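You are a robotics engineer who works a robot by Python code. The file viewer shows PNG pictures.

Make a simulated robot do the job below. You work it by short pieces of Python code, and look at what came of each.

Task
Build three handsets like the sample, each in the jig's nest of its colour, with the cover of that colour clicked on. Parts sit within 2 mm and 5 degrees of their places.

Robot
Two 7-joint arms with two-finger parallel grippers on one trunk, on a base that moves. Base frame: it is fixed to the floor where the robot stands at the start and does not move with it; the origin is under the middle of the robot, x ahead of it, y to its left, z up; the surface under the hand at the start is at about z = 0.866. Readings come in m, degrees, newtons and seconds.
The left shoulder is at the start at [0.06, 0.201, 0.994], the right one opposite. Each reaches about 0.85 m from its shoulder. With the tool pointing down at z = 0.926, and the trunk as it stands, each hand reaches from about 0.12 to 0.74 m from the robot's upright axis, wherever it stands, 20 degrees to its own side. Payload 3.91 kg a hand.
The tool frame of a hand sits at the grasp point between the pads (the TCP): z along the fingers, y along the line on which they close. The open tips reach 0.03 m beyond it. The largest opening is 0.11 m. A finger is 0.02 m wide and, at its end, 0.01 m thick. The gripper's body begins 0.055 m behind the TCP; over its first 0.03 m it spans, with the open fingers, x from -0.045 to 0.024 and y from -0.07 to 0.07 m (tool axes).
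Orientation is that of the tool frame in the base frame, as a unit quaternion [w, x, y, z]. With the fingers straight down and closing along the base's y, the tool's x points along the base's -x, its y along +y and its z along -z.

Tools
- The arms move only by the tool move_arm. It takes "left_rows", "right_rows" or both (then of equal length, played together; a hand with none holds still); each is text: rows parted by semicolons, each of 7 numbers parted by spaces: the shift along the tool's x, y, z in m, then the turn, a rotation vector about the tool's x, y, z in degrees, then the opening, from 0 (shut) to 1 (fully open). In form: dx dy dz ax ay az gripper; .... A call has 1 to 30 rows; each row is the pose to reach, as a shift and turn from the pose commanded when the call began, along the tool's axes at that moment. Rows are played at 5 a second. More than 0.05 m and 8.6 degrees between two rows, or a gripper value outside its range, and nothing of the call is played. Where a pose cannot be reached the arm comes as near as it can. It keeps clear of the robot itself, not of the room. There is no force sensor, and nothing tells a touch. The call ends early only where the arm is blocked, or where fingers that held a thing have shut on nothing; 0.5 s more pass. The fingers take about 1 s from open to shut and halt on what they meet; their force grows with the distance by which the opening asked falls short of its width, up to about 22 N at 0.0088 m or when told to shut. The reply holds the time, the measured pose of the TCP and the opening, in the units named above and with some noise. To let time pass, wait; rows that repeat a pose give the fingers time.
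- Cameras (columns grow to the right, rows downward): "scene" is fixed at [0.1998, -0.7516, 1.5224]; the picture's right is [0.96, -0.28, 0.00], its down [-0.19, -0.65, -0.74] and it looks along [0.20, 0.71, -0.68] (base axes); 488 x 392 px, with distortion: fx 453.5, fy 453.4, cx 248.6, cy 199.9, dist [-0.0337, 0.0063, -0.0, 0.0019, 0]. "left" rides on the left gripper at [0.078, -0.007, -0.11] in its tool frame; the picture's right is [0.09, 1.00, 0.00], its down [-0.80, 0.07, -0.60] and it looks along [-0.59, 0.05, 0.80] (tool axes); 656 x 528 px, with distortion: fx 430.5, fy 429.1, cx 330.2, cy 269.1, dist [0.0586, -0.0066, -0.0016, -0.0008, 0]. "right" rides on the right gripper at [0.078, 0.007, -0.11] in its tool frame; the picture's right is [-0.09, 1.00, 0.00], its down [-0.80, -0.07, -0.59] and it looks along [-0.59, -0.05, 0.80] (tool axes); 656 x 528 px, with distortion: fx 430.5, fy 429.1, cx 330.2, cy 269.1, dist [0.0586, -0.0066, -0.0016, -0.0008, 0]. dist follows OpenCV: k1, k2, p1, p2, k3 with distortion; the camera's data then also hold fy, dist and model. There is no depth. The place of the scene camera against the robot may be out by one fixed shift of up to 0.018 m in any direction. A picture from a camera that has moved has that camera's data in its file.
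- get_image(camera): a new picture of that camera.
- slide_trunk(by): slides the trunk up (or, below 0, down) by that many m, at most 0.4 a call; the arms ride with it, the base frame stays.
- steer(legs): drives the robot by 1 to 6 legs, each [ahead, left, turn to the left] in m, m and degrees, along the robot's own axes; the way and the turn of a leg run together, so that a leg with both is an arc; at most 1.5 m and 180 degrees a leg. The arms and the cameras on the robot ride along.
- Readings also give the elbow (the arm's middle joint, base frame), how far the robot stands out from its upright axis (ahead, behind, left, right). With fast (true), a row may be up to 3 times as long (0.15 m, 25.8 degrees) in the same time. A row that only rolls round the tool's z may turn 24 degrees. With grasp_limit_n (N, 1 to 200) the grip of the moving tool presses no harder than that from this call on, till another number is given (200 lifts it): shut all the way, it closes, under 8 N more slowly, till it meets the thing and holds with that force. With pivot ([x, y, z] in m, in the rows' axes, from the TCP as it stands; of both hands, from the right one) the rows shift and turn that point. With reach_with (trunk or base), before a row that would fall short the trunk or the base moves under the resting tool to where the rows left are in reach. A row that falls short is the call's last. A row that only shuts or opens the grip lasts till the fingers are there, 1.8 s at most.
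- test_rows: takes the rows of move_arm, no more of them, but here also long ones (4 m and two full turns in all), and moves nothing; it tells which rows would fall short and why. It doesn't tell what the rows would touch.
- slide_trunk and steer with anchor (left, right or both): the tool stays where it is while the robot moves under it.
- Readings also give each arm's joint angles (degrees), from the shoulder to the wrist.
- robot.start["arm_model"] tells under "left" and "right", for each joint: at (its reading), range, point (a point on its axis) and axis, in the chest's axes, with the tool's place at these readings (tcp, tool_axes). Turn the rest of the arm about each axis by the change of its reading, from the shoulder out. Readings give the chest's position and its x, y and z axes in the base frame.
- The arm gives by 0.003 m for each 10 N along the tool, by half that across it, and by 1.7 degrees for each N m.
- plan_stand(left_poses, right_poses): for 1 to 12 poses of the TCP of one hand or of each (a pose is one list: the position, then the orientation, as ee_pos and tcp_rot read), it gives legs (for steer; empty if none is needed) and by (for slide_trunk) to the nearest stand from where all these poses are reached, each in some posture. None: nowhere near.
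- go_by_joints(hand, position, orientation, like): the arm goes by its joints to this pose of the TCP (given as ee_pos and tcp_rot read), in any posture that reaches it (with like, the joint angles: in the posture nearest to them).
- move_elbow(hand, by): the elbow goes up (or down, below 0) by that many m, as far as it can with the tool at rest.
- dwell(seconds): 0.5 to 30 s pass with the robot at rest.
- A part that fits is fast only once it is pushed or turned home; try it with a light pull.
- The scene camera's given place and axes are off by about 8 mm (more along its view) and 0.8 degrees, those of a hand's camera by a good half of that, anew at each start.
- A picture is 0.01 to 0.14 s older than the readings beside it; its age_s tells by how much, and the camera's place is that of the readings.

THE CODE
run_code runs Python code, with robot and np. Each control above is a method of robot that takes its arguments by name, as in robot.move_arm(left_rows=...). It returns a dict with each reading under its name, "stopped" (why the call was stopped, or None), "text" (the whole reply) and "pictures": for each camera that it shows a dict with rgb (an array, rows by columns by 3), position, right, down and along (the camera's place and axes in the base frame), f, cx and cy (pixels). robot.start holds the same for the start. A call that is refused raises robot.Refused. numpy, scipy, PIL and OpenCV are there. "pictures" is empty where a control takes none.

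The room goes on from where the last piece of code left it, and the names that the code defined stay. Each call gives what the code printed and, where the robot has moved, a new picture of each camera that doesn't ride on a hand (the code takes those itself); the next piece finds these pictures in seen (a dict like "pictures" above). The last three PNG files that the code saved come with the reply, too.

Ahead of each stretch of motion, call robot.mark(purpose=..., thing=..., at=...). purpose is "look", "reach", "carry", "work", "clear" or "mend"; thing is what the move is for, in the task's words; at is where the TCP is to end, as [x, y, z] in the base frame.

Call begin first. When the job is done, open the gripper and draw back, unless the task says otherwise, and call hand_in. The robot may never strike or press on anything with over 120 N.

Request:
begin()

```text
The code runs in /workdir/runs/start0.
t: 0.0
left_ee_pos: [0.4387, 0.0745, 1.1307]
left_tcp_rot: [0.0, 0.0, 1.0, 0.0]
left_grip_width: 0.1102
left_joint angles: [-32.4, 23.6, -0.7, 72.2, -16.7, 94.8, 31.9]
left_elbow: [0.1714, 0.2411, 1.3078]
right_ee_pos: [0.2979, -0.2322, 1.1831]
right_tcp_rot: [-0.002, 0.0, 1.0, -0.001]
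right_grip_width: 0.1101
right_joint angles: [-3.4, -8.8, 17.2, 89.9, -16.7, 105.1, 16.9]
right_elbow: [0.0076, -0.3221, 1.3067]
trunk travel left (down, up): [-0.438, 0.152]
robot x, y, heading: [-0.0003, -0.0009, 0.3]
stands out: [0.491, 0.287, 0.315, 0.39]
chest position: [0.0008, -0.0012, 0.9948]
chest axes: [[1.0, 0.0, -0.0012], [0.0, 1.0, 0.0004], [0.0012, -0.0004, 1.0]]
at 0 s; pictures: scene
```

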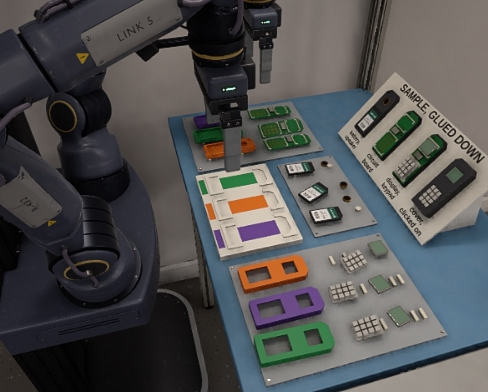

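```python
from PIL import Image
import cv2
print(robot.start.keys())
print(robot.start['text'])
print(robot.start['arm_model'])
P={}
for c in ['scene','left','right']:
    r=robot.get_image(camera=c)
    p=r['pictures'][c]; P[c]=p
    print(c,{k:v for k,v in p.items() if k!='rgb'})
    im=Image.fromarray(p['rgb'])
    im=im.resize((im.width*(3 if c=='scene' else 2),im.height*(3 if c=='scene' else 2)),Image.LANCZOS)
    im.save(c+'0.png')
```

```text
dict_keys(['stopped', 'text', 't', 'left_ee_pos', 'left_tcp_rot', 'left_grip_width', 'left_joint angles', 'left_elbow', 'right_ee_pos', 'right_tcp_rot', 'right_grip_width', 'right_joint angles', 'right_elbow', 'trunk travel left (down, up)', 'robot x, y, heading', 'stands out', 'chest position', 'chest axes', 'pictures', 'arm_model'])
t: 0.0
left_ee_pos: [0.4387, 0.0745, 1.1307]
left_tcp_rot: [0.0, 0.0, 1.0, 0.0]
left_grip_width: 0.1102
left_joint angles: [-32.4, 23.6, -0.7, 72.2, -16.7, 94.8, 31.9]
left_elbow: [0.1714, 0.2411, 1.3078]
right_ee_pos: [0.2979, -0.2322, 1.1831]
right_tcp_rot: [-0.002, 0.0, 1.0, -0.001]
right_grip_width: 0.1101
right_joint angles: [-3.4, -8.8, 17.2, 89.9, -16.7, 105.1, 16.9]
right_elbow: [0.0076, -0.3221, 1.3067]
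trunk travel left (down, up): [-0.438, 0.152]
robot x, y, heading: [-0.0003, -0.0009, 0.3]
stands out: [0.491, 0.287, 0.315, 0.39]
chest position: [0.0008, -0.0012, 0.9948]
chest axes: [[1.0, 0.0, -0.0012], [0.0, 1.0, 0.0004], [0.0012, -0.0004, 1.0]]
{'left': {'at': [-32.41, 23.58, -0.7, 72.25, -16.74, 94.82, 31.88], 'range': [[-129.0, 129.0], [-84.0, 118.0], [-147.0, 147.0], [2.0, 152.0], [-164.0, 164.0], [-115.0, 115.0], [-172.0, 172.0]], 'point': [[0.059, 0.1466, -0.151], [0.0588, 0.2018, 0.0002], [0.0929, 0.2133, 0.095], [0.1726, 0.2401, 0.3162], [0.257, 0.1875, 0.3247], [0.4365, 0.0758, 0.3428], [0.4366, 0.0758, 0.2728]], 'axis': [[-0.0011, 0.3433, 0.9392], [0.5364, 0.7929, -0.2892], [-0.3366, -0.1132, -0.9348], [0.5269, 0.8002, -0.2866], [-0.8459, 0.5264, -0.0853], [0.5283, 0.849, 0.0004], [-0.0013, 0.0004, 1.0]], 'slides': [False, False, False, False, False, False, False], 'tcp': [0.4368, 0.0758, 0.1378], 'tool_axes': [[-1.0, 0.0002, -0.0013], [0.0002, 1.0, -0.0004], [0.0013, -0.0004, -1.0]]}, 'right': {'at': [-3.45, -8.83, 17.24, 89.87, -16.73, 105.12, 16.87], 'range': [[-129.0, 129.0], [-84.0, 118.0], [-147.0, 147.0], [2.0, 152.0], [-164.0, 164.0], [-115.0, 115.0], [-172.0, 172.0]], 'point': [[0.059, -0.1459, -0.1508], [0.0588, -0.201, 0.0004], [0.0432, -0.2362, 0.0942], [0.0066, -0.3183, 0.313], [0.0988, -0.2904, 0.3392], [0.2948, -0.2309, 0.3947], [0.2949, -0.2309, 0.3247]], 'axis': [[0.0011, 0.3425, -0.9395], [-0.0605, 0.9378, 0.3418], [-0.1544, -0.3471, 0.925], [-0.35, 0.8947, 0.2773], [0.9236, 0.2802, 0.2617], [-0.2901, 0.957, -0.0006], [0.0011, -0.0003, -1.0]], 'slides': [False, False, False, False, False, False, False], 'tcp': [0.295, -0.231, 0.1897], 'tool_axes': [[-1.0, 0.0, -0.0011], [0.0, 1.0, -0.0003], [0.0011, -0.0003, -1.0]]}}
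scene {'position': array([ 0.1998, -0.7516,  1.5224]), 'right': array([ 0.9613, -0.2755,  0.    ]), 'down': array([-0.1864, -0.6503, -0.7364]), 'along': array([ 0.2029,  0.7079, -0.6765]), 'f': 453.5, 'cx': 248.6, 'cy': 199.9, 'fy': 453.4, 'dist': array([-0.0337,  0.0063, -0.    ,  0.0019,  0.    ]), 'model': 'radial', 'age_s': 0.1}
left {'position': array([0.3619, 0.069 , 1.2411]), 'right': array([-8.86e-02,  9.96e-01, -2.00e-04]), 'down': array([0.8011, 0.0715, 0.5943]), 'along': array([ 0.592 ,  0.0524, -0.8043]), 'f': 430.5, 'cx': 330.2, 'cy': 269.1, 'fy': 429.1, 'dist': array([ 0.0586, -0.0066, -0.0016, -0.0008,  0.    ]), 'model': 'radial', 'age_s': 0.022}
right {'position': array([ 0.2199, -0.2259,  1.2919]), 'right': array([ 8.760e-02,  9.961e-01, -9.000e-04]), 'down': array([ 0.8015, -0.07  ,  0.594 ]), 'along': array([ 0.5916, -0.0528, -0.8045]), 'f': 430.5, 'cx': 330.2, 'cy': 269.1, 'fy': 429.1, 'dist': array([ 0.0586, -0.0066, -0.0016, -0.0008,  0.    ]), 'model': 'radial', 'age_s': 0.041}
at 0 s; pictures: scene0.png, left0.png, right0.png
```

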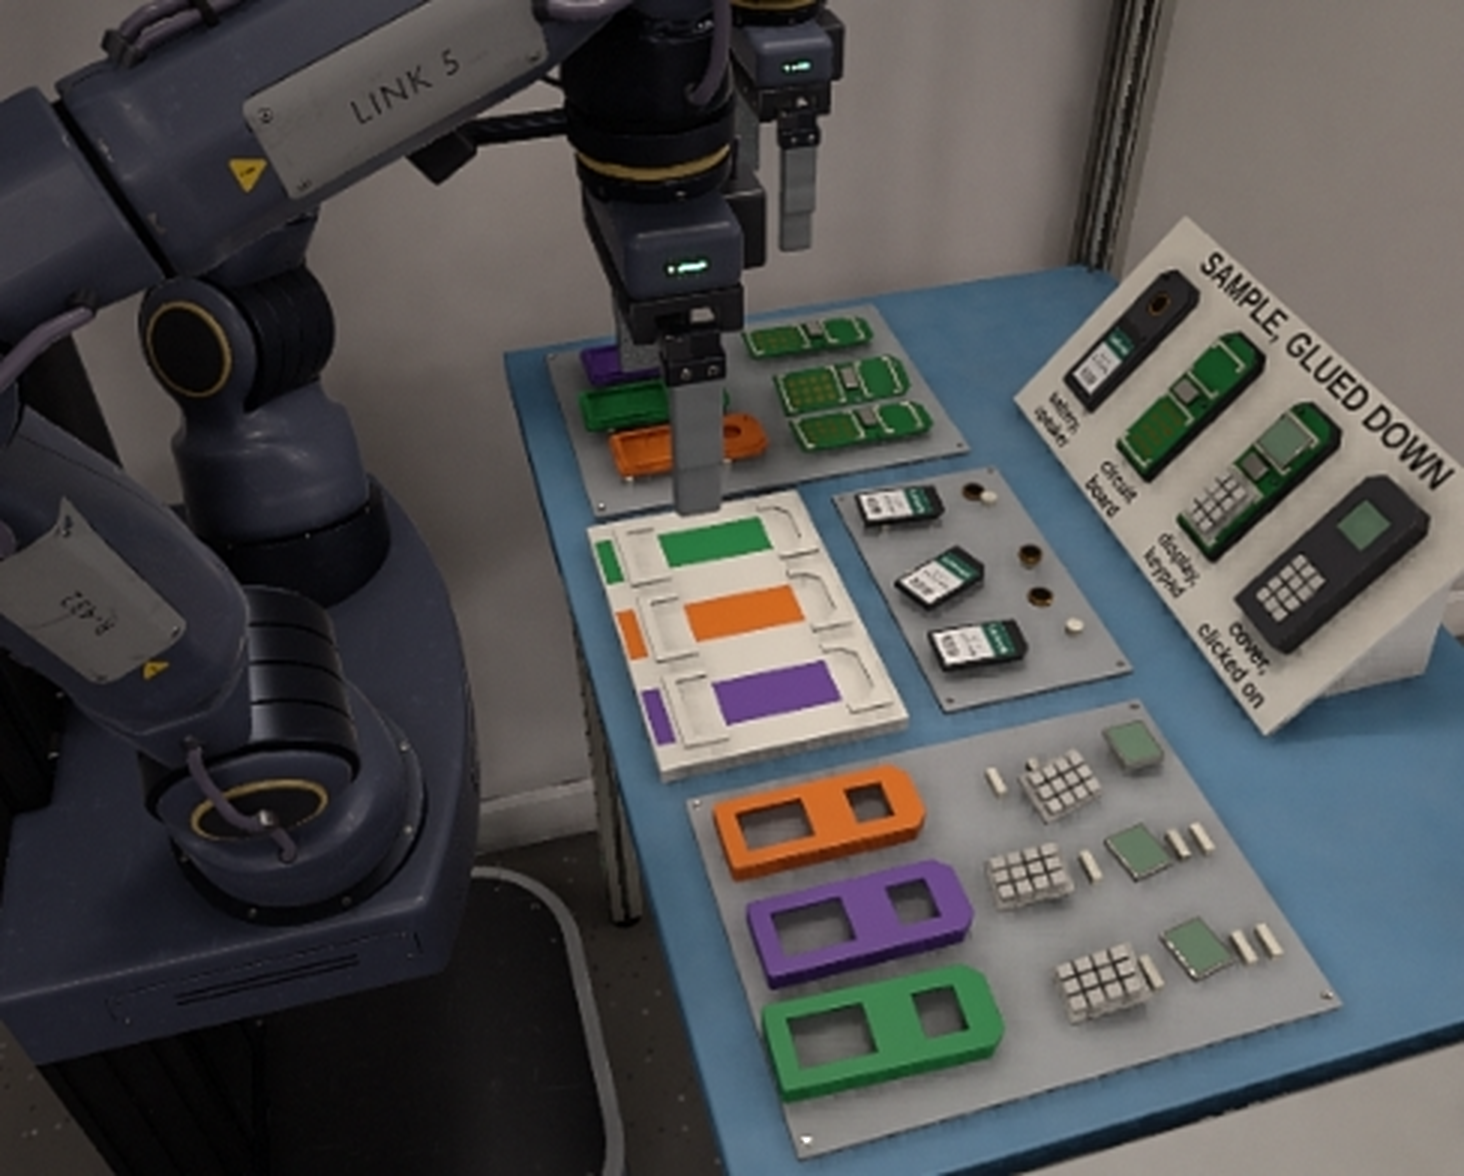

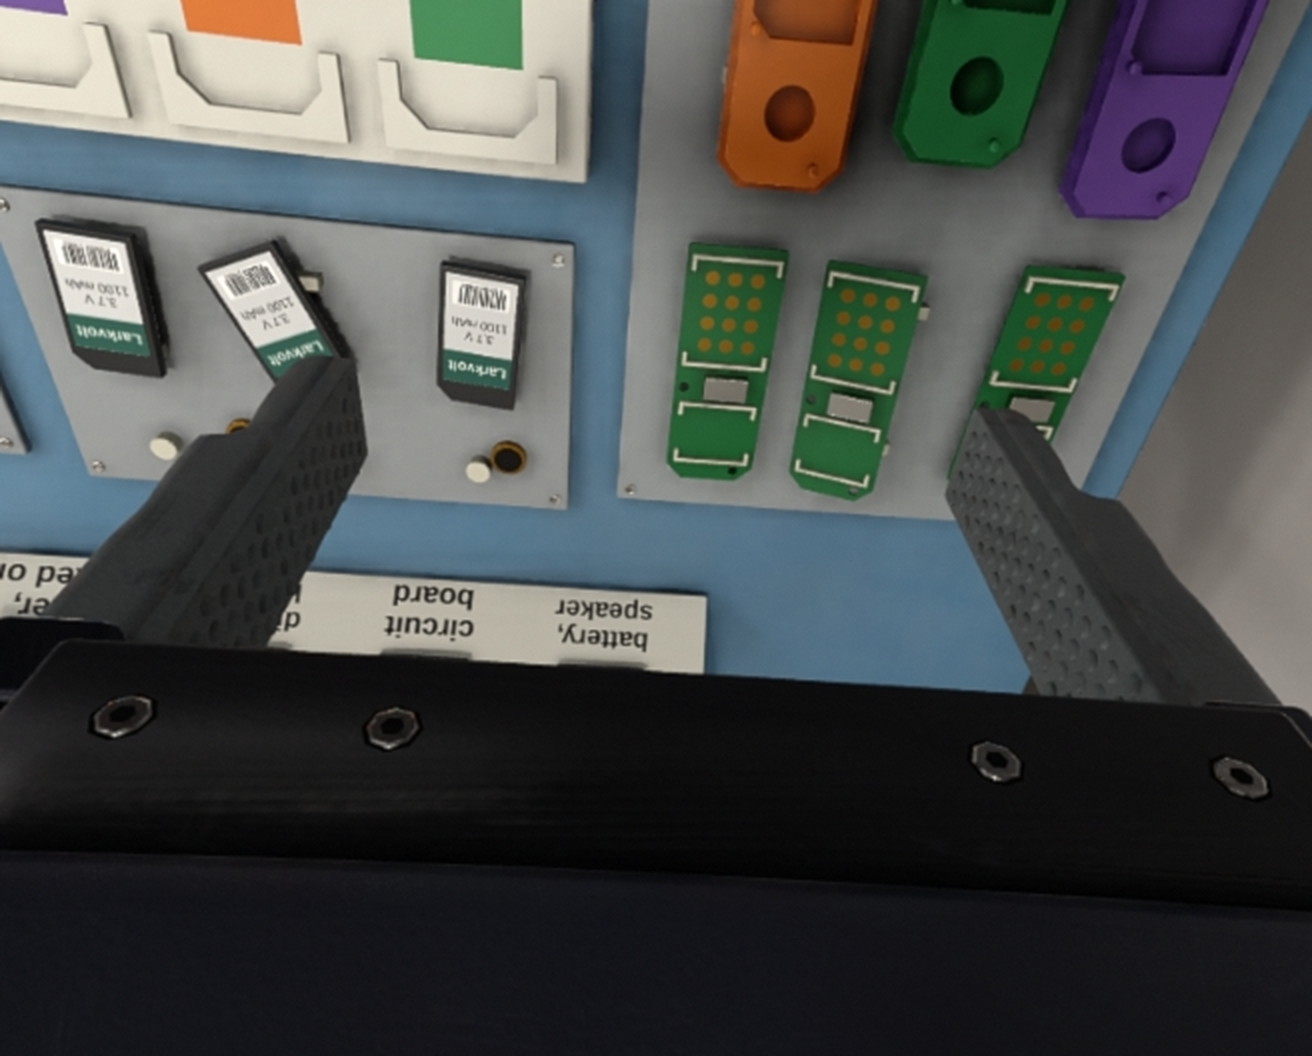

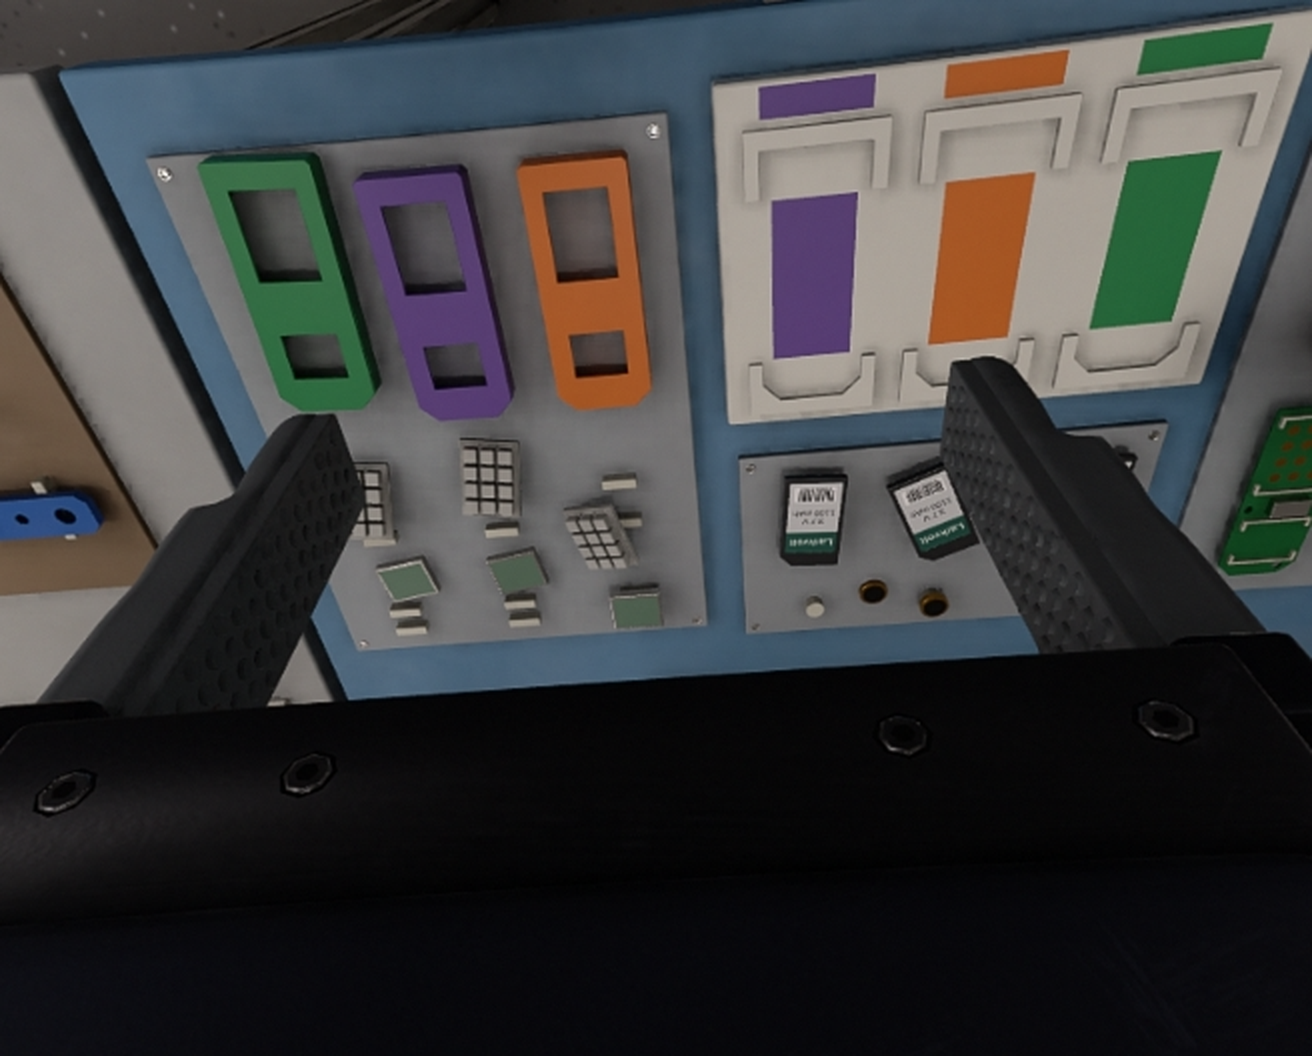

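```python
import time, pickle
def grab(c,n=4):
    acc=None; ps=[]
    for i in range(n):
        r=robot.get_image(camera=c); p=r['pictures'][c]; ps.append(p)
        a=p['rgb'].astype(np.float32); acc=a if acc is None else acc+a
    q=dict(p); q['rgb']=acc/n
    for k in ['position','right','down','along']:
        q[k]=np.mean([x[k] for x in ps],axis=0)
    q['cam']=c; q['reading']={k:v for k,v in r.items() if k not in('pictures','text')}
    return q
def crop(p,x0,y0,x1,y1,s=4,name='c.png',gain=1.0,grid=0):
    a=np.clip(p['rgb'][y0:y1,x0:x1]*gain,0,255).astype(np.float32)
    a=cv2.resize(a,None,fx=s,fy=s,interpolation=cv2.INTER_CUBIC)
    a=np.clip(a,0,255).astype(np.uint8).copy()
    if grid:
        for u in range((x0//grid+1)*grid,x1,grid):
            X=int((u-x0+0.5)*s); cv2.line(a,(X,0),(X,8),(255,255,0),1); cv2.putText(a,str(u),(X-12,22),0,0.4,(255,255,0),1)
        for v in range((y0//grid+1)*grid,y1,grid):
            Y=int((v-y0+0.5)*s); cv2.line(a,(0,Y),(8,Y),(255,255,0),1); cv2.putText(a,str(v),(10,Y+4),0,0.4,(255,255,0),1)
    if name: Image.fromarray(a).save(name)
    return a
t0=time.time()
r=robot.get_image(camera='left'); print(r['text']); print(r.keys())
S0=grab('scene',12); L0=grab('left',8); R0=grab('right',8)
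print(time.time()-t0)
print(L0['reading'])
crop(S0,330,60,488,250,6,'a.png',1.3)
crop(S0,270,140,460,360,6,'b.png',1.3)
crop(S0,160,90,330,270,6,'c.png',1.3)
```

```text
taken
dict_keys(['stopped', 'text', 'taken', 'pictures'])
10.644458532333374
{'stopped': None, 'taken': ''}
at 0 s; pictures: a.png, b.png, c.png
```

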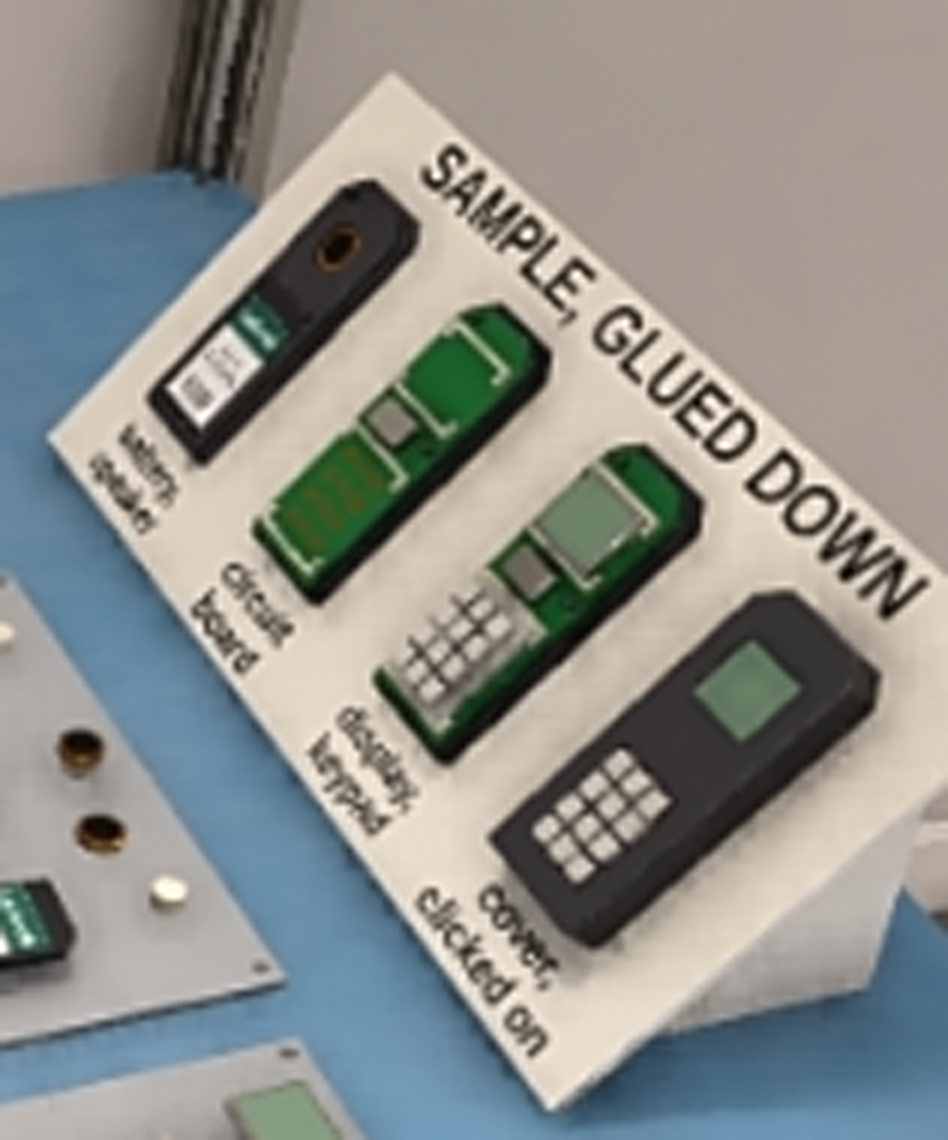

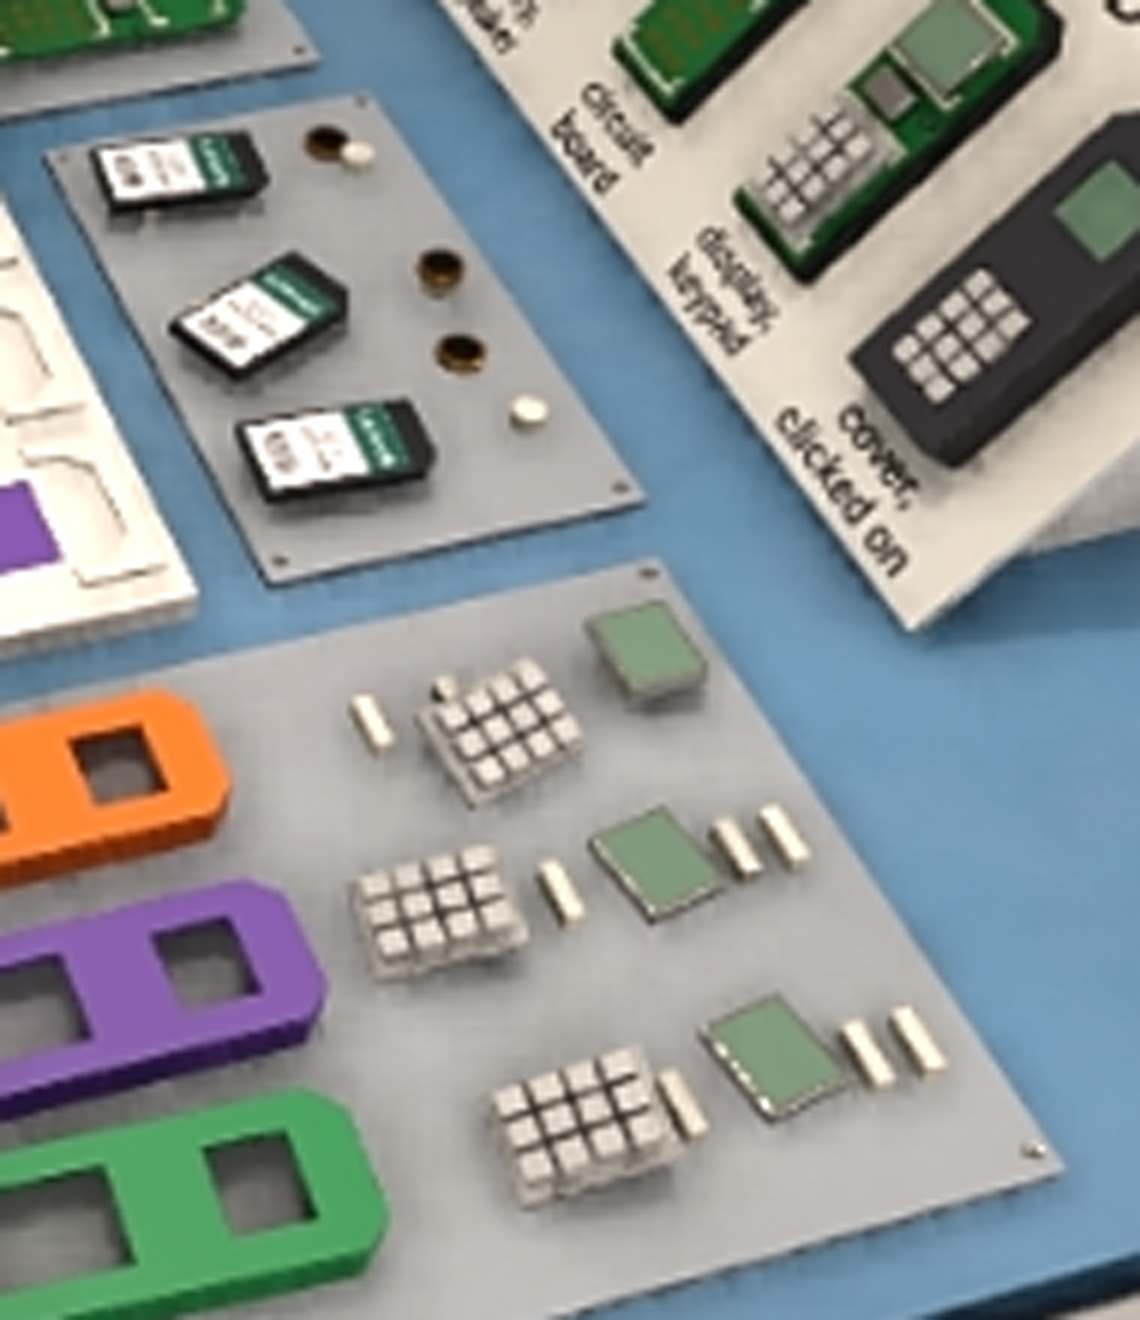

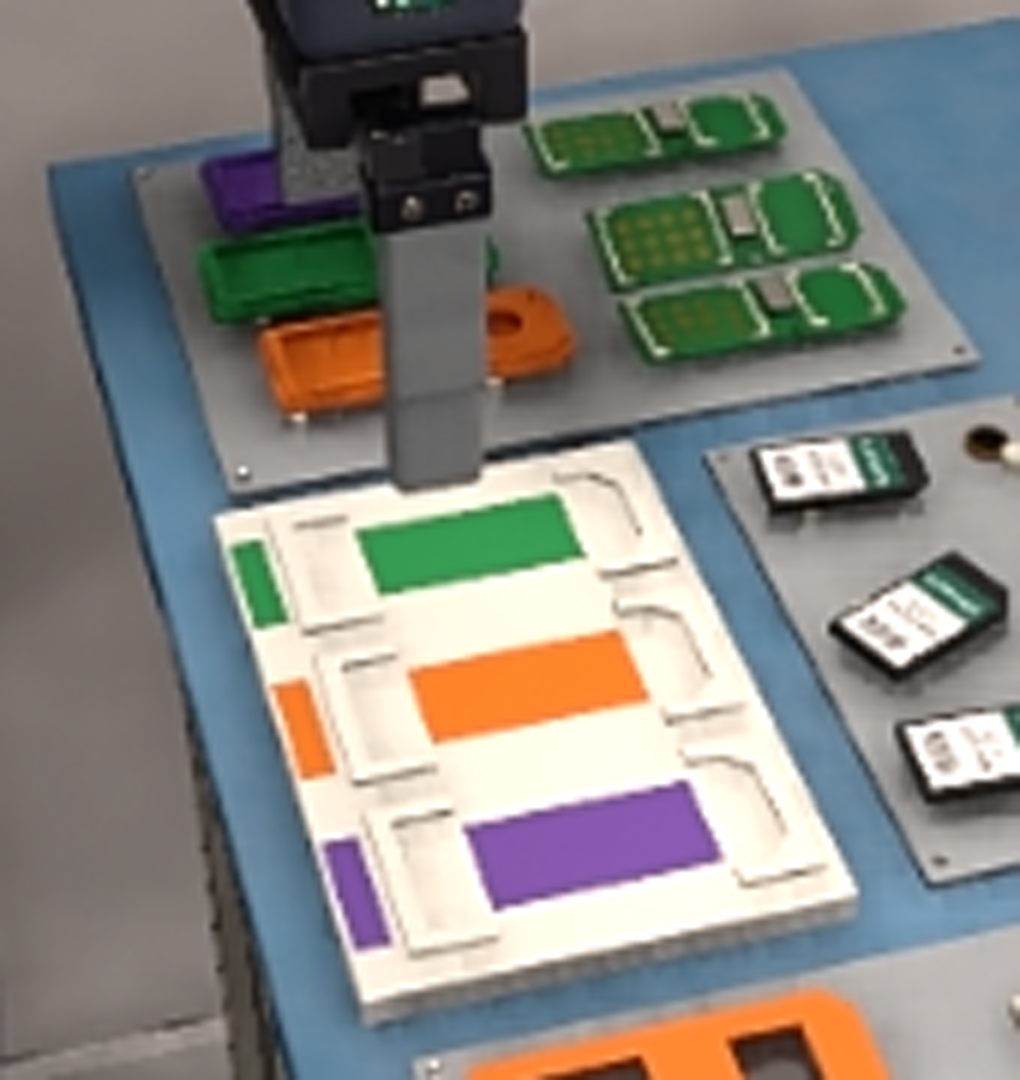

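```python
crop(L0,300,0,656,270,4,'a.png',1.3,20)
crop(L0,0,0,310,270,4,'b.png',1.2,20)
crop(R0,160,200,380,330,6,'c.png',1.4,20)
```

```text
at 0 s; pictures: a.png, b.png, c.png
```

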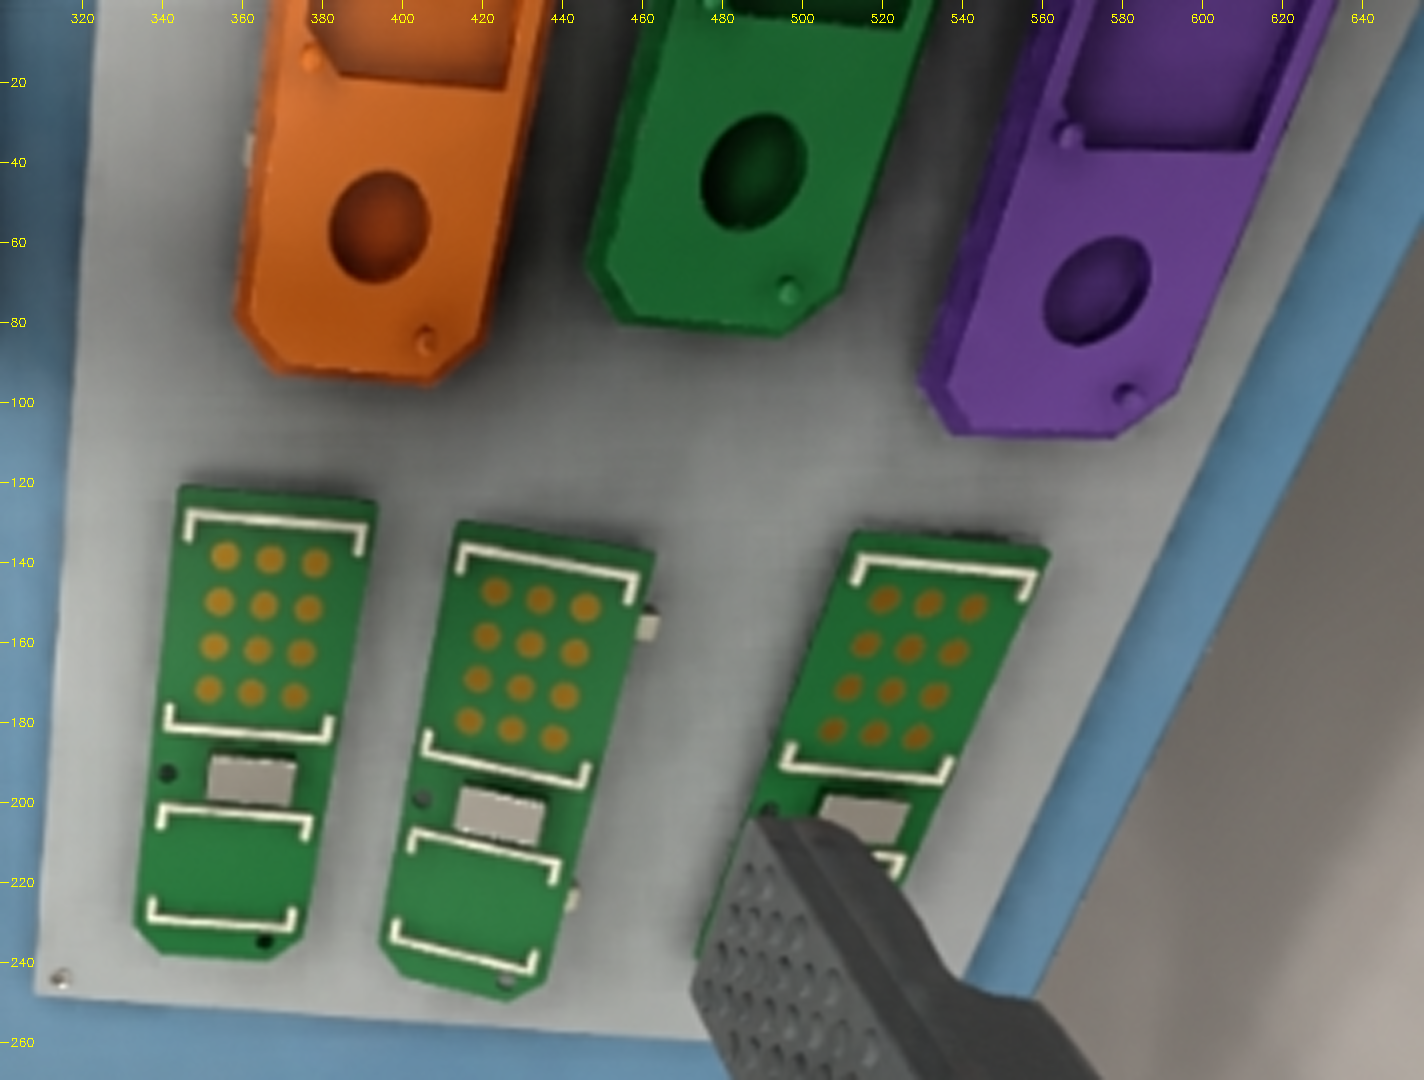

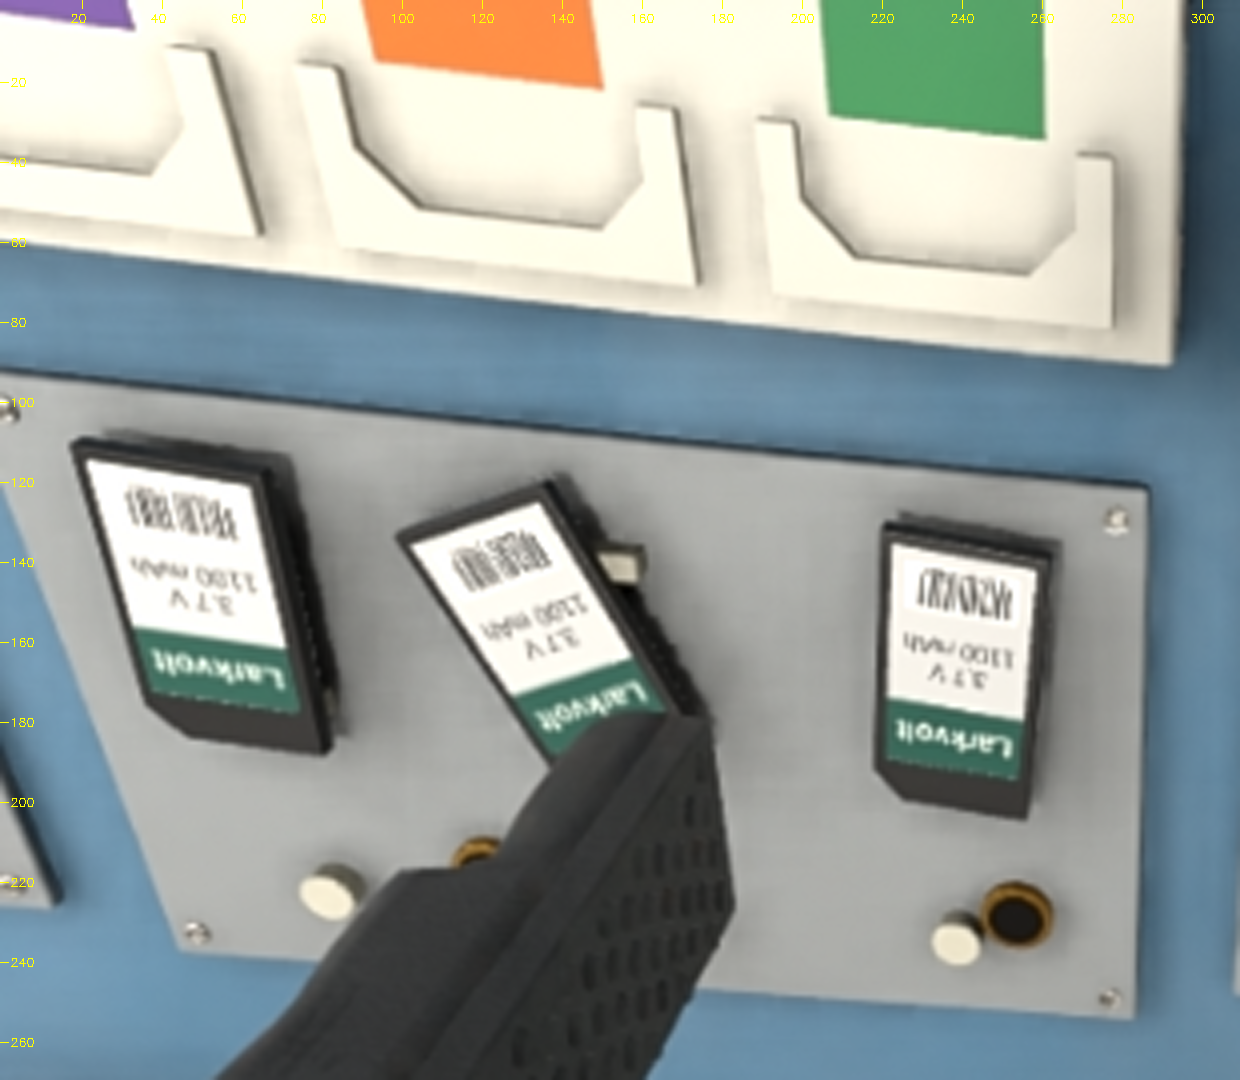

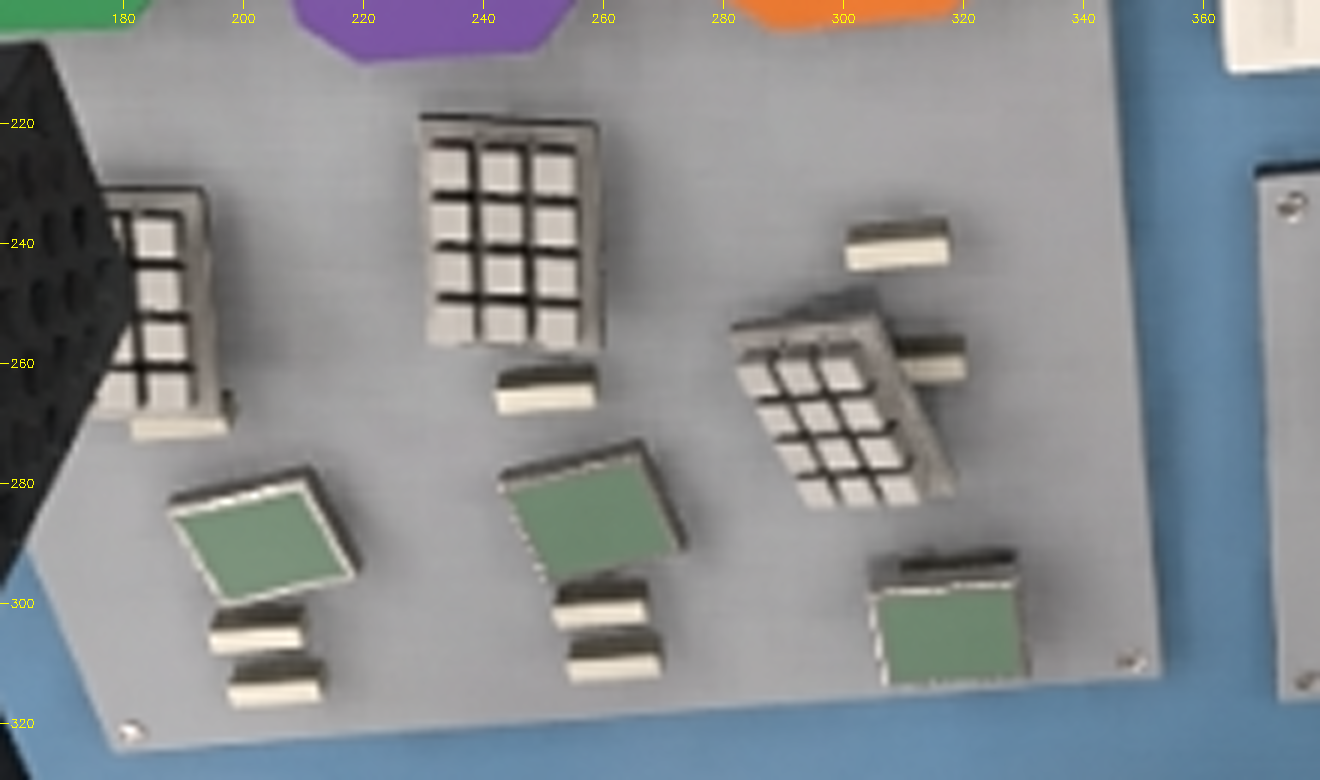

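```python
from scipy.spatial.transform import Rotation as Rot
from scipy.optimize import least_squares
np.set_printoptions(precision=4,suppress=True,linewidth=160)
CAL={'scene':np.zeros(6),'left':np.zeros(6),'right':np.zeros(6)}  # cam-frame rotvec(rad), cam-frame shift
def campose(p,cal=None):
    cal=CAL[p['cam']] if cal is None else cal
    R=np.stack([p['right'],p['down'],p['along']],1)
    U,_,Vt=np.linalg.svd(R); R=U@Vt
    C=p['position']+R@cal[3:6]; R=R@Rot.from_rotvec(cal[:3]).as_matrix()
    if 'adj' in p:
        C=C+p['adj'][3:]; R=Rot.from_rotvec(p['adj'][:3]).as_matrix()@R
    return R,C
def projRC(p,X,R,C):
    X=np.asarray(X,float); Y=(X-C)@R
    x=Y[...,0]/Y[...,2]; y=Y[...,1]/Y[...,2]
    k1,k2,p1,p2,k3=p['dist']; r2=x*x+y*y; d=1+k1*r2+k2*r2*r2
    xd=x*d+2*p1*x*y+p2*(r2+2*x*x); yd=y*d+p1*(r2+2*y*y)+2*p2*x*y
    return np.stack([p['f']*xd+p['cx'],p['fy']*yd+p['cy']],-1)
def proj(p,X,cal=None):
    return projRC(p,X,*campose(p,cal))
def ray(p,uv,cal=None):
    K=np.array([[p['f'],0,p['cx']],[0,p['fy'],p['cy']],[0,0,1]])
    uv=np.asarray(uv,float).reshape(-1,1,2)
    xy=cv2.undistortPoints(uv,K,np.array(p['dist'])).reshape(-1,2)
    R,C=campose(p,cal)
    d=np.c_[xy,np.ones(len(xy))]@R.T
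    return C,d/np.linalg.norm(d,axis=1,keepdims=True)
def onz(p,uv,z):
    C,d=ray(p,uv); X=C+d*((z-C[2])/d[:,2])[:,None]
    return X[0] if np.ndim(uv)==1 else X
def tri(obs):
    A=np.zeros((3,3));b=np.zeros(3)
    for p,uv in obs:
        C,d=ray(p,uv); d=d[0]; M=np.eye(3)-np.outer(d,d); A+=M;b+=M@C
    X=np.linalg.solve(A,b)
    f=lambda X: np.concatenate([proj(p,X)-uv for p,uv in obs])
    X=least_squares(f,X).x
    return X,f(X)
def ortho(p,x0,x1,y0,y1,z,res=0.0005,name=None,gain=1.2,grid=0.02):
    # picture up=+x, left=+y
    xs=np.arange(x1,x0,-res); ys=np.arange(y1,y0,-res)
    X=np.stack([*np.meshgrid(xs,ys,indexing='ij'),np.full((len(xs),len(ys)),z)],-1)
    uv=proj(p,X).astype(np.float32)
    a=cv2.remap(p['rgb'].astype(np.float32),uv[...,0],uv[...,1],cv2.INTER_CUBIC)
    a=np.clip(a*gain,0,255).astype(np.uint8).copy()
    if grid:
        for x in np.arange(np.ceil(x0/grid)*grid,x1,grid):
            r=int(round((x1-x)/res)); cv2.putText(a,'%.3f'%x,(2,r+4),0,0.4,(255,255,0),1)
            for y in np.arange(np.ceil(y0/grid)*grid,y1,grid):
                c=int(round((y1-y)/res)); cv2.drawMarker(a,(c,r),(255,0,0),cv2.MARKER_CROSS,5,1)
        for y in np.arange(np.ceil(y0/grid)*grid,y1,grid):
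            c=int(round((y1-y)/res)); cv2.putText(a,'%.0f'%(y*1000),(c-14,12),0,0.4,(255,255,0),1)
    if name: Image.fromarray(a).save(name)
    return a
ortho(S0,0.2,0.65,-0.42,0.42,0.875,0.0006,'a.png',grid=0.05)
ortho(R0,0.2,0.65,-0.42,0.42,0.875,0.0006,'b.png',grid=0.05)
ortho(L0,0.2,0.65,-0.42,0.42,0.875,0.0006,'c.png',grid=0.05);
```

```text
at 0 s; pictures: a.png, b.png, c.png
```

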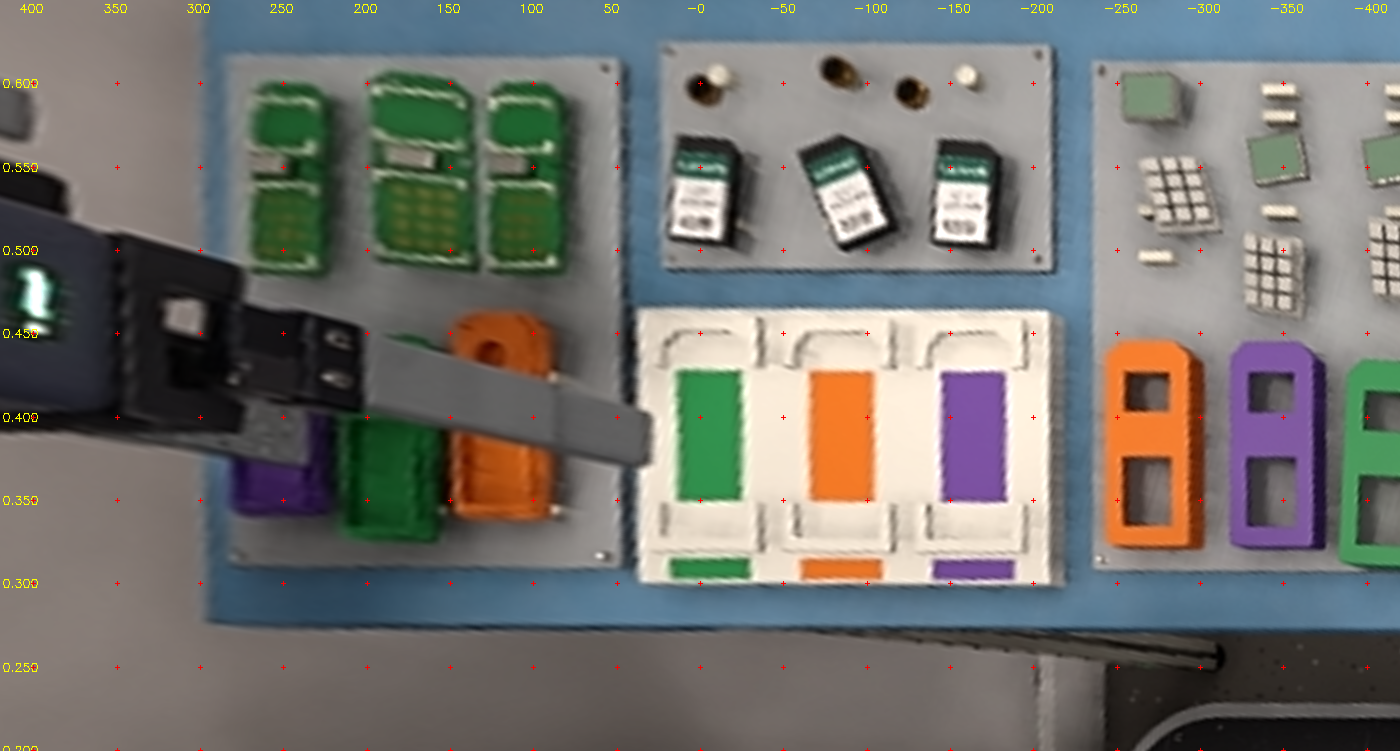

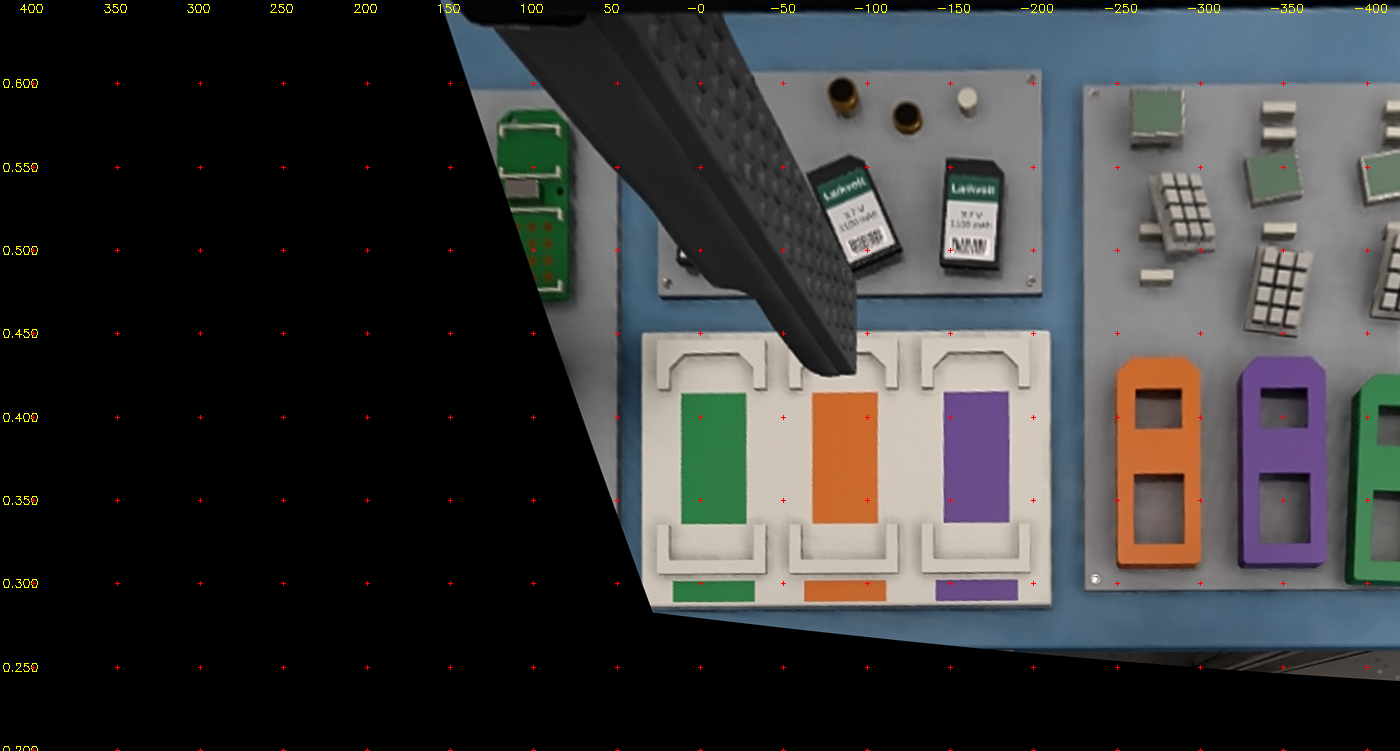

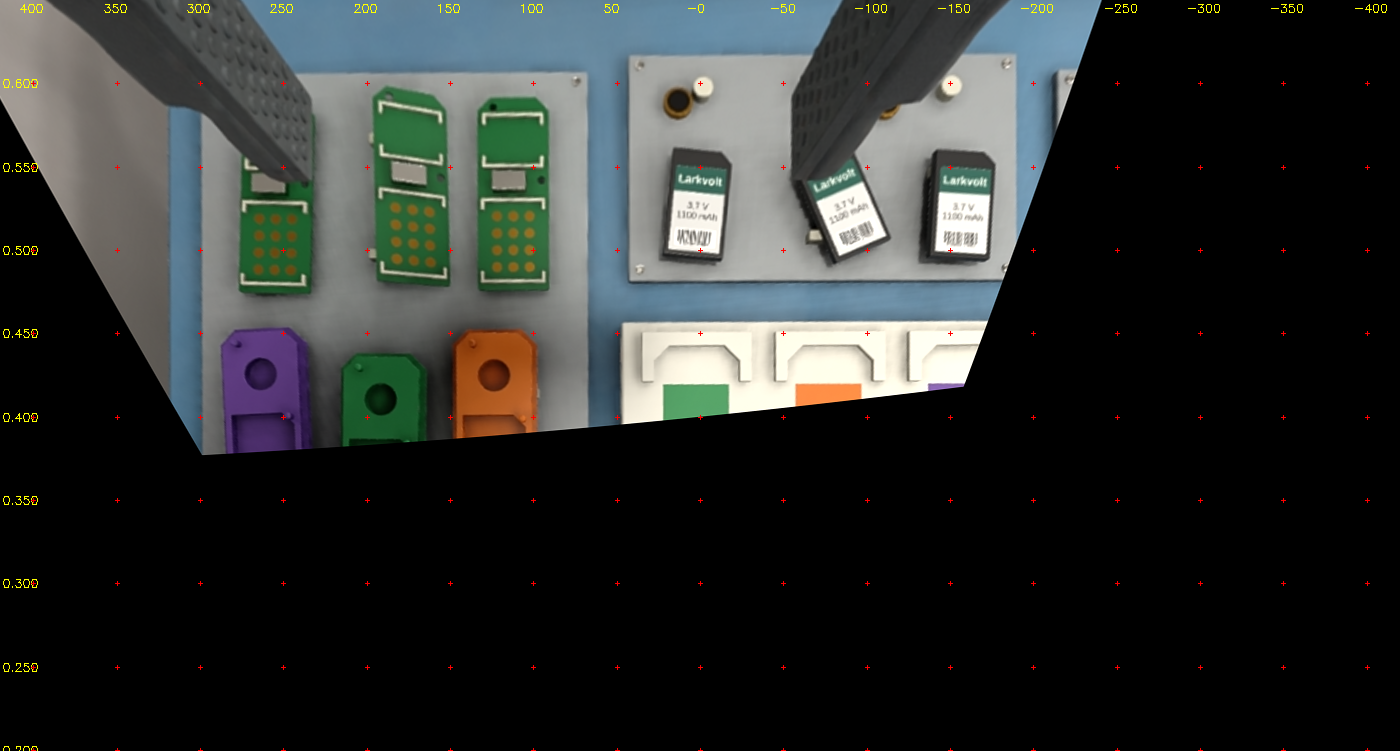

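```python
def gam(p,g=0.55):
    q=dict(p); q['rgb']=255*(np.clip(p['rgb'],0,255)/255)**g; return q
a=crop(gam(L0),20,160,220,390,4,None,1.2,20); b=crop(gam(L0),456,180,656,410,4,None,1.2,20)
Image.fromarray(np.hstack([a,b])).save('a.png')
a=crop(gam(R0),0,185,200,415,4,None,1.2,20); b=crop(gam(R0),436,160,636,390,4,None,1.2,20)
Image.fromarray(np.hstack([a,b])).save('b.png')
crop(gam(S0),185,0,295,180,7,'c.png',1.1,20);
```

```text
at 0 s; pictures: a.png, b.png, c.png
```

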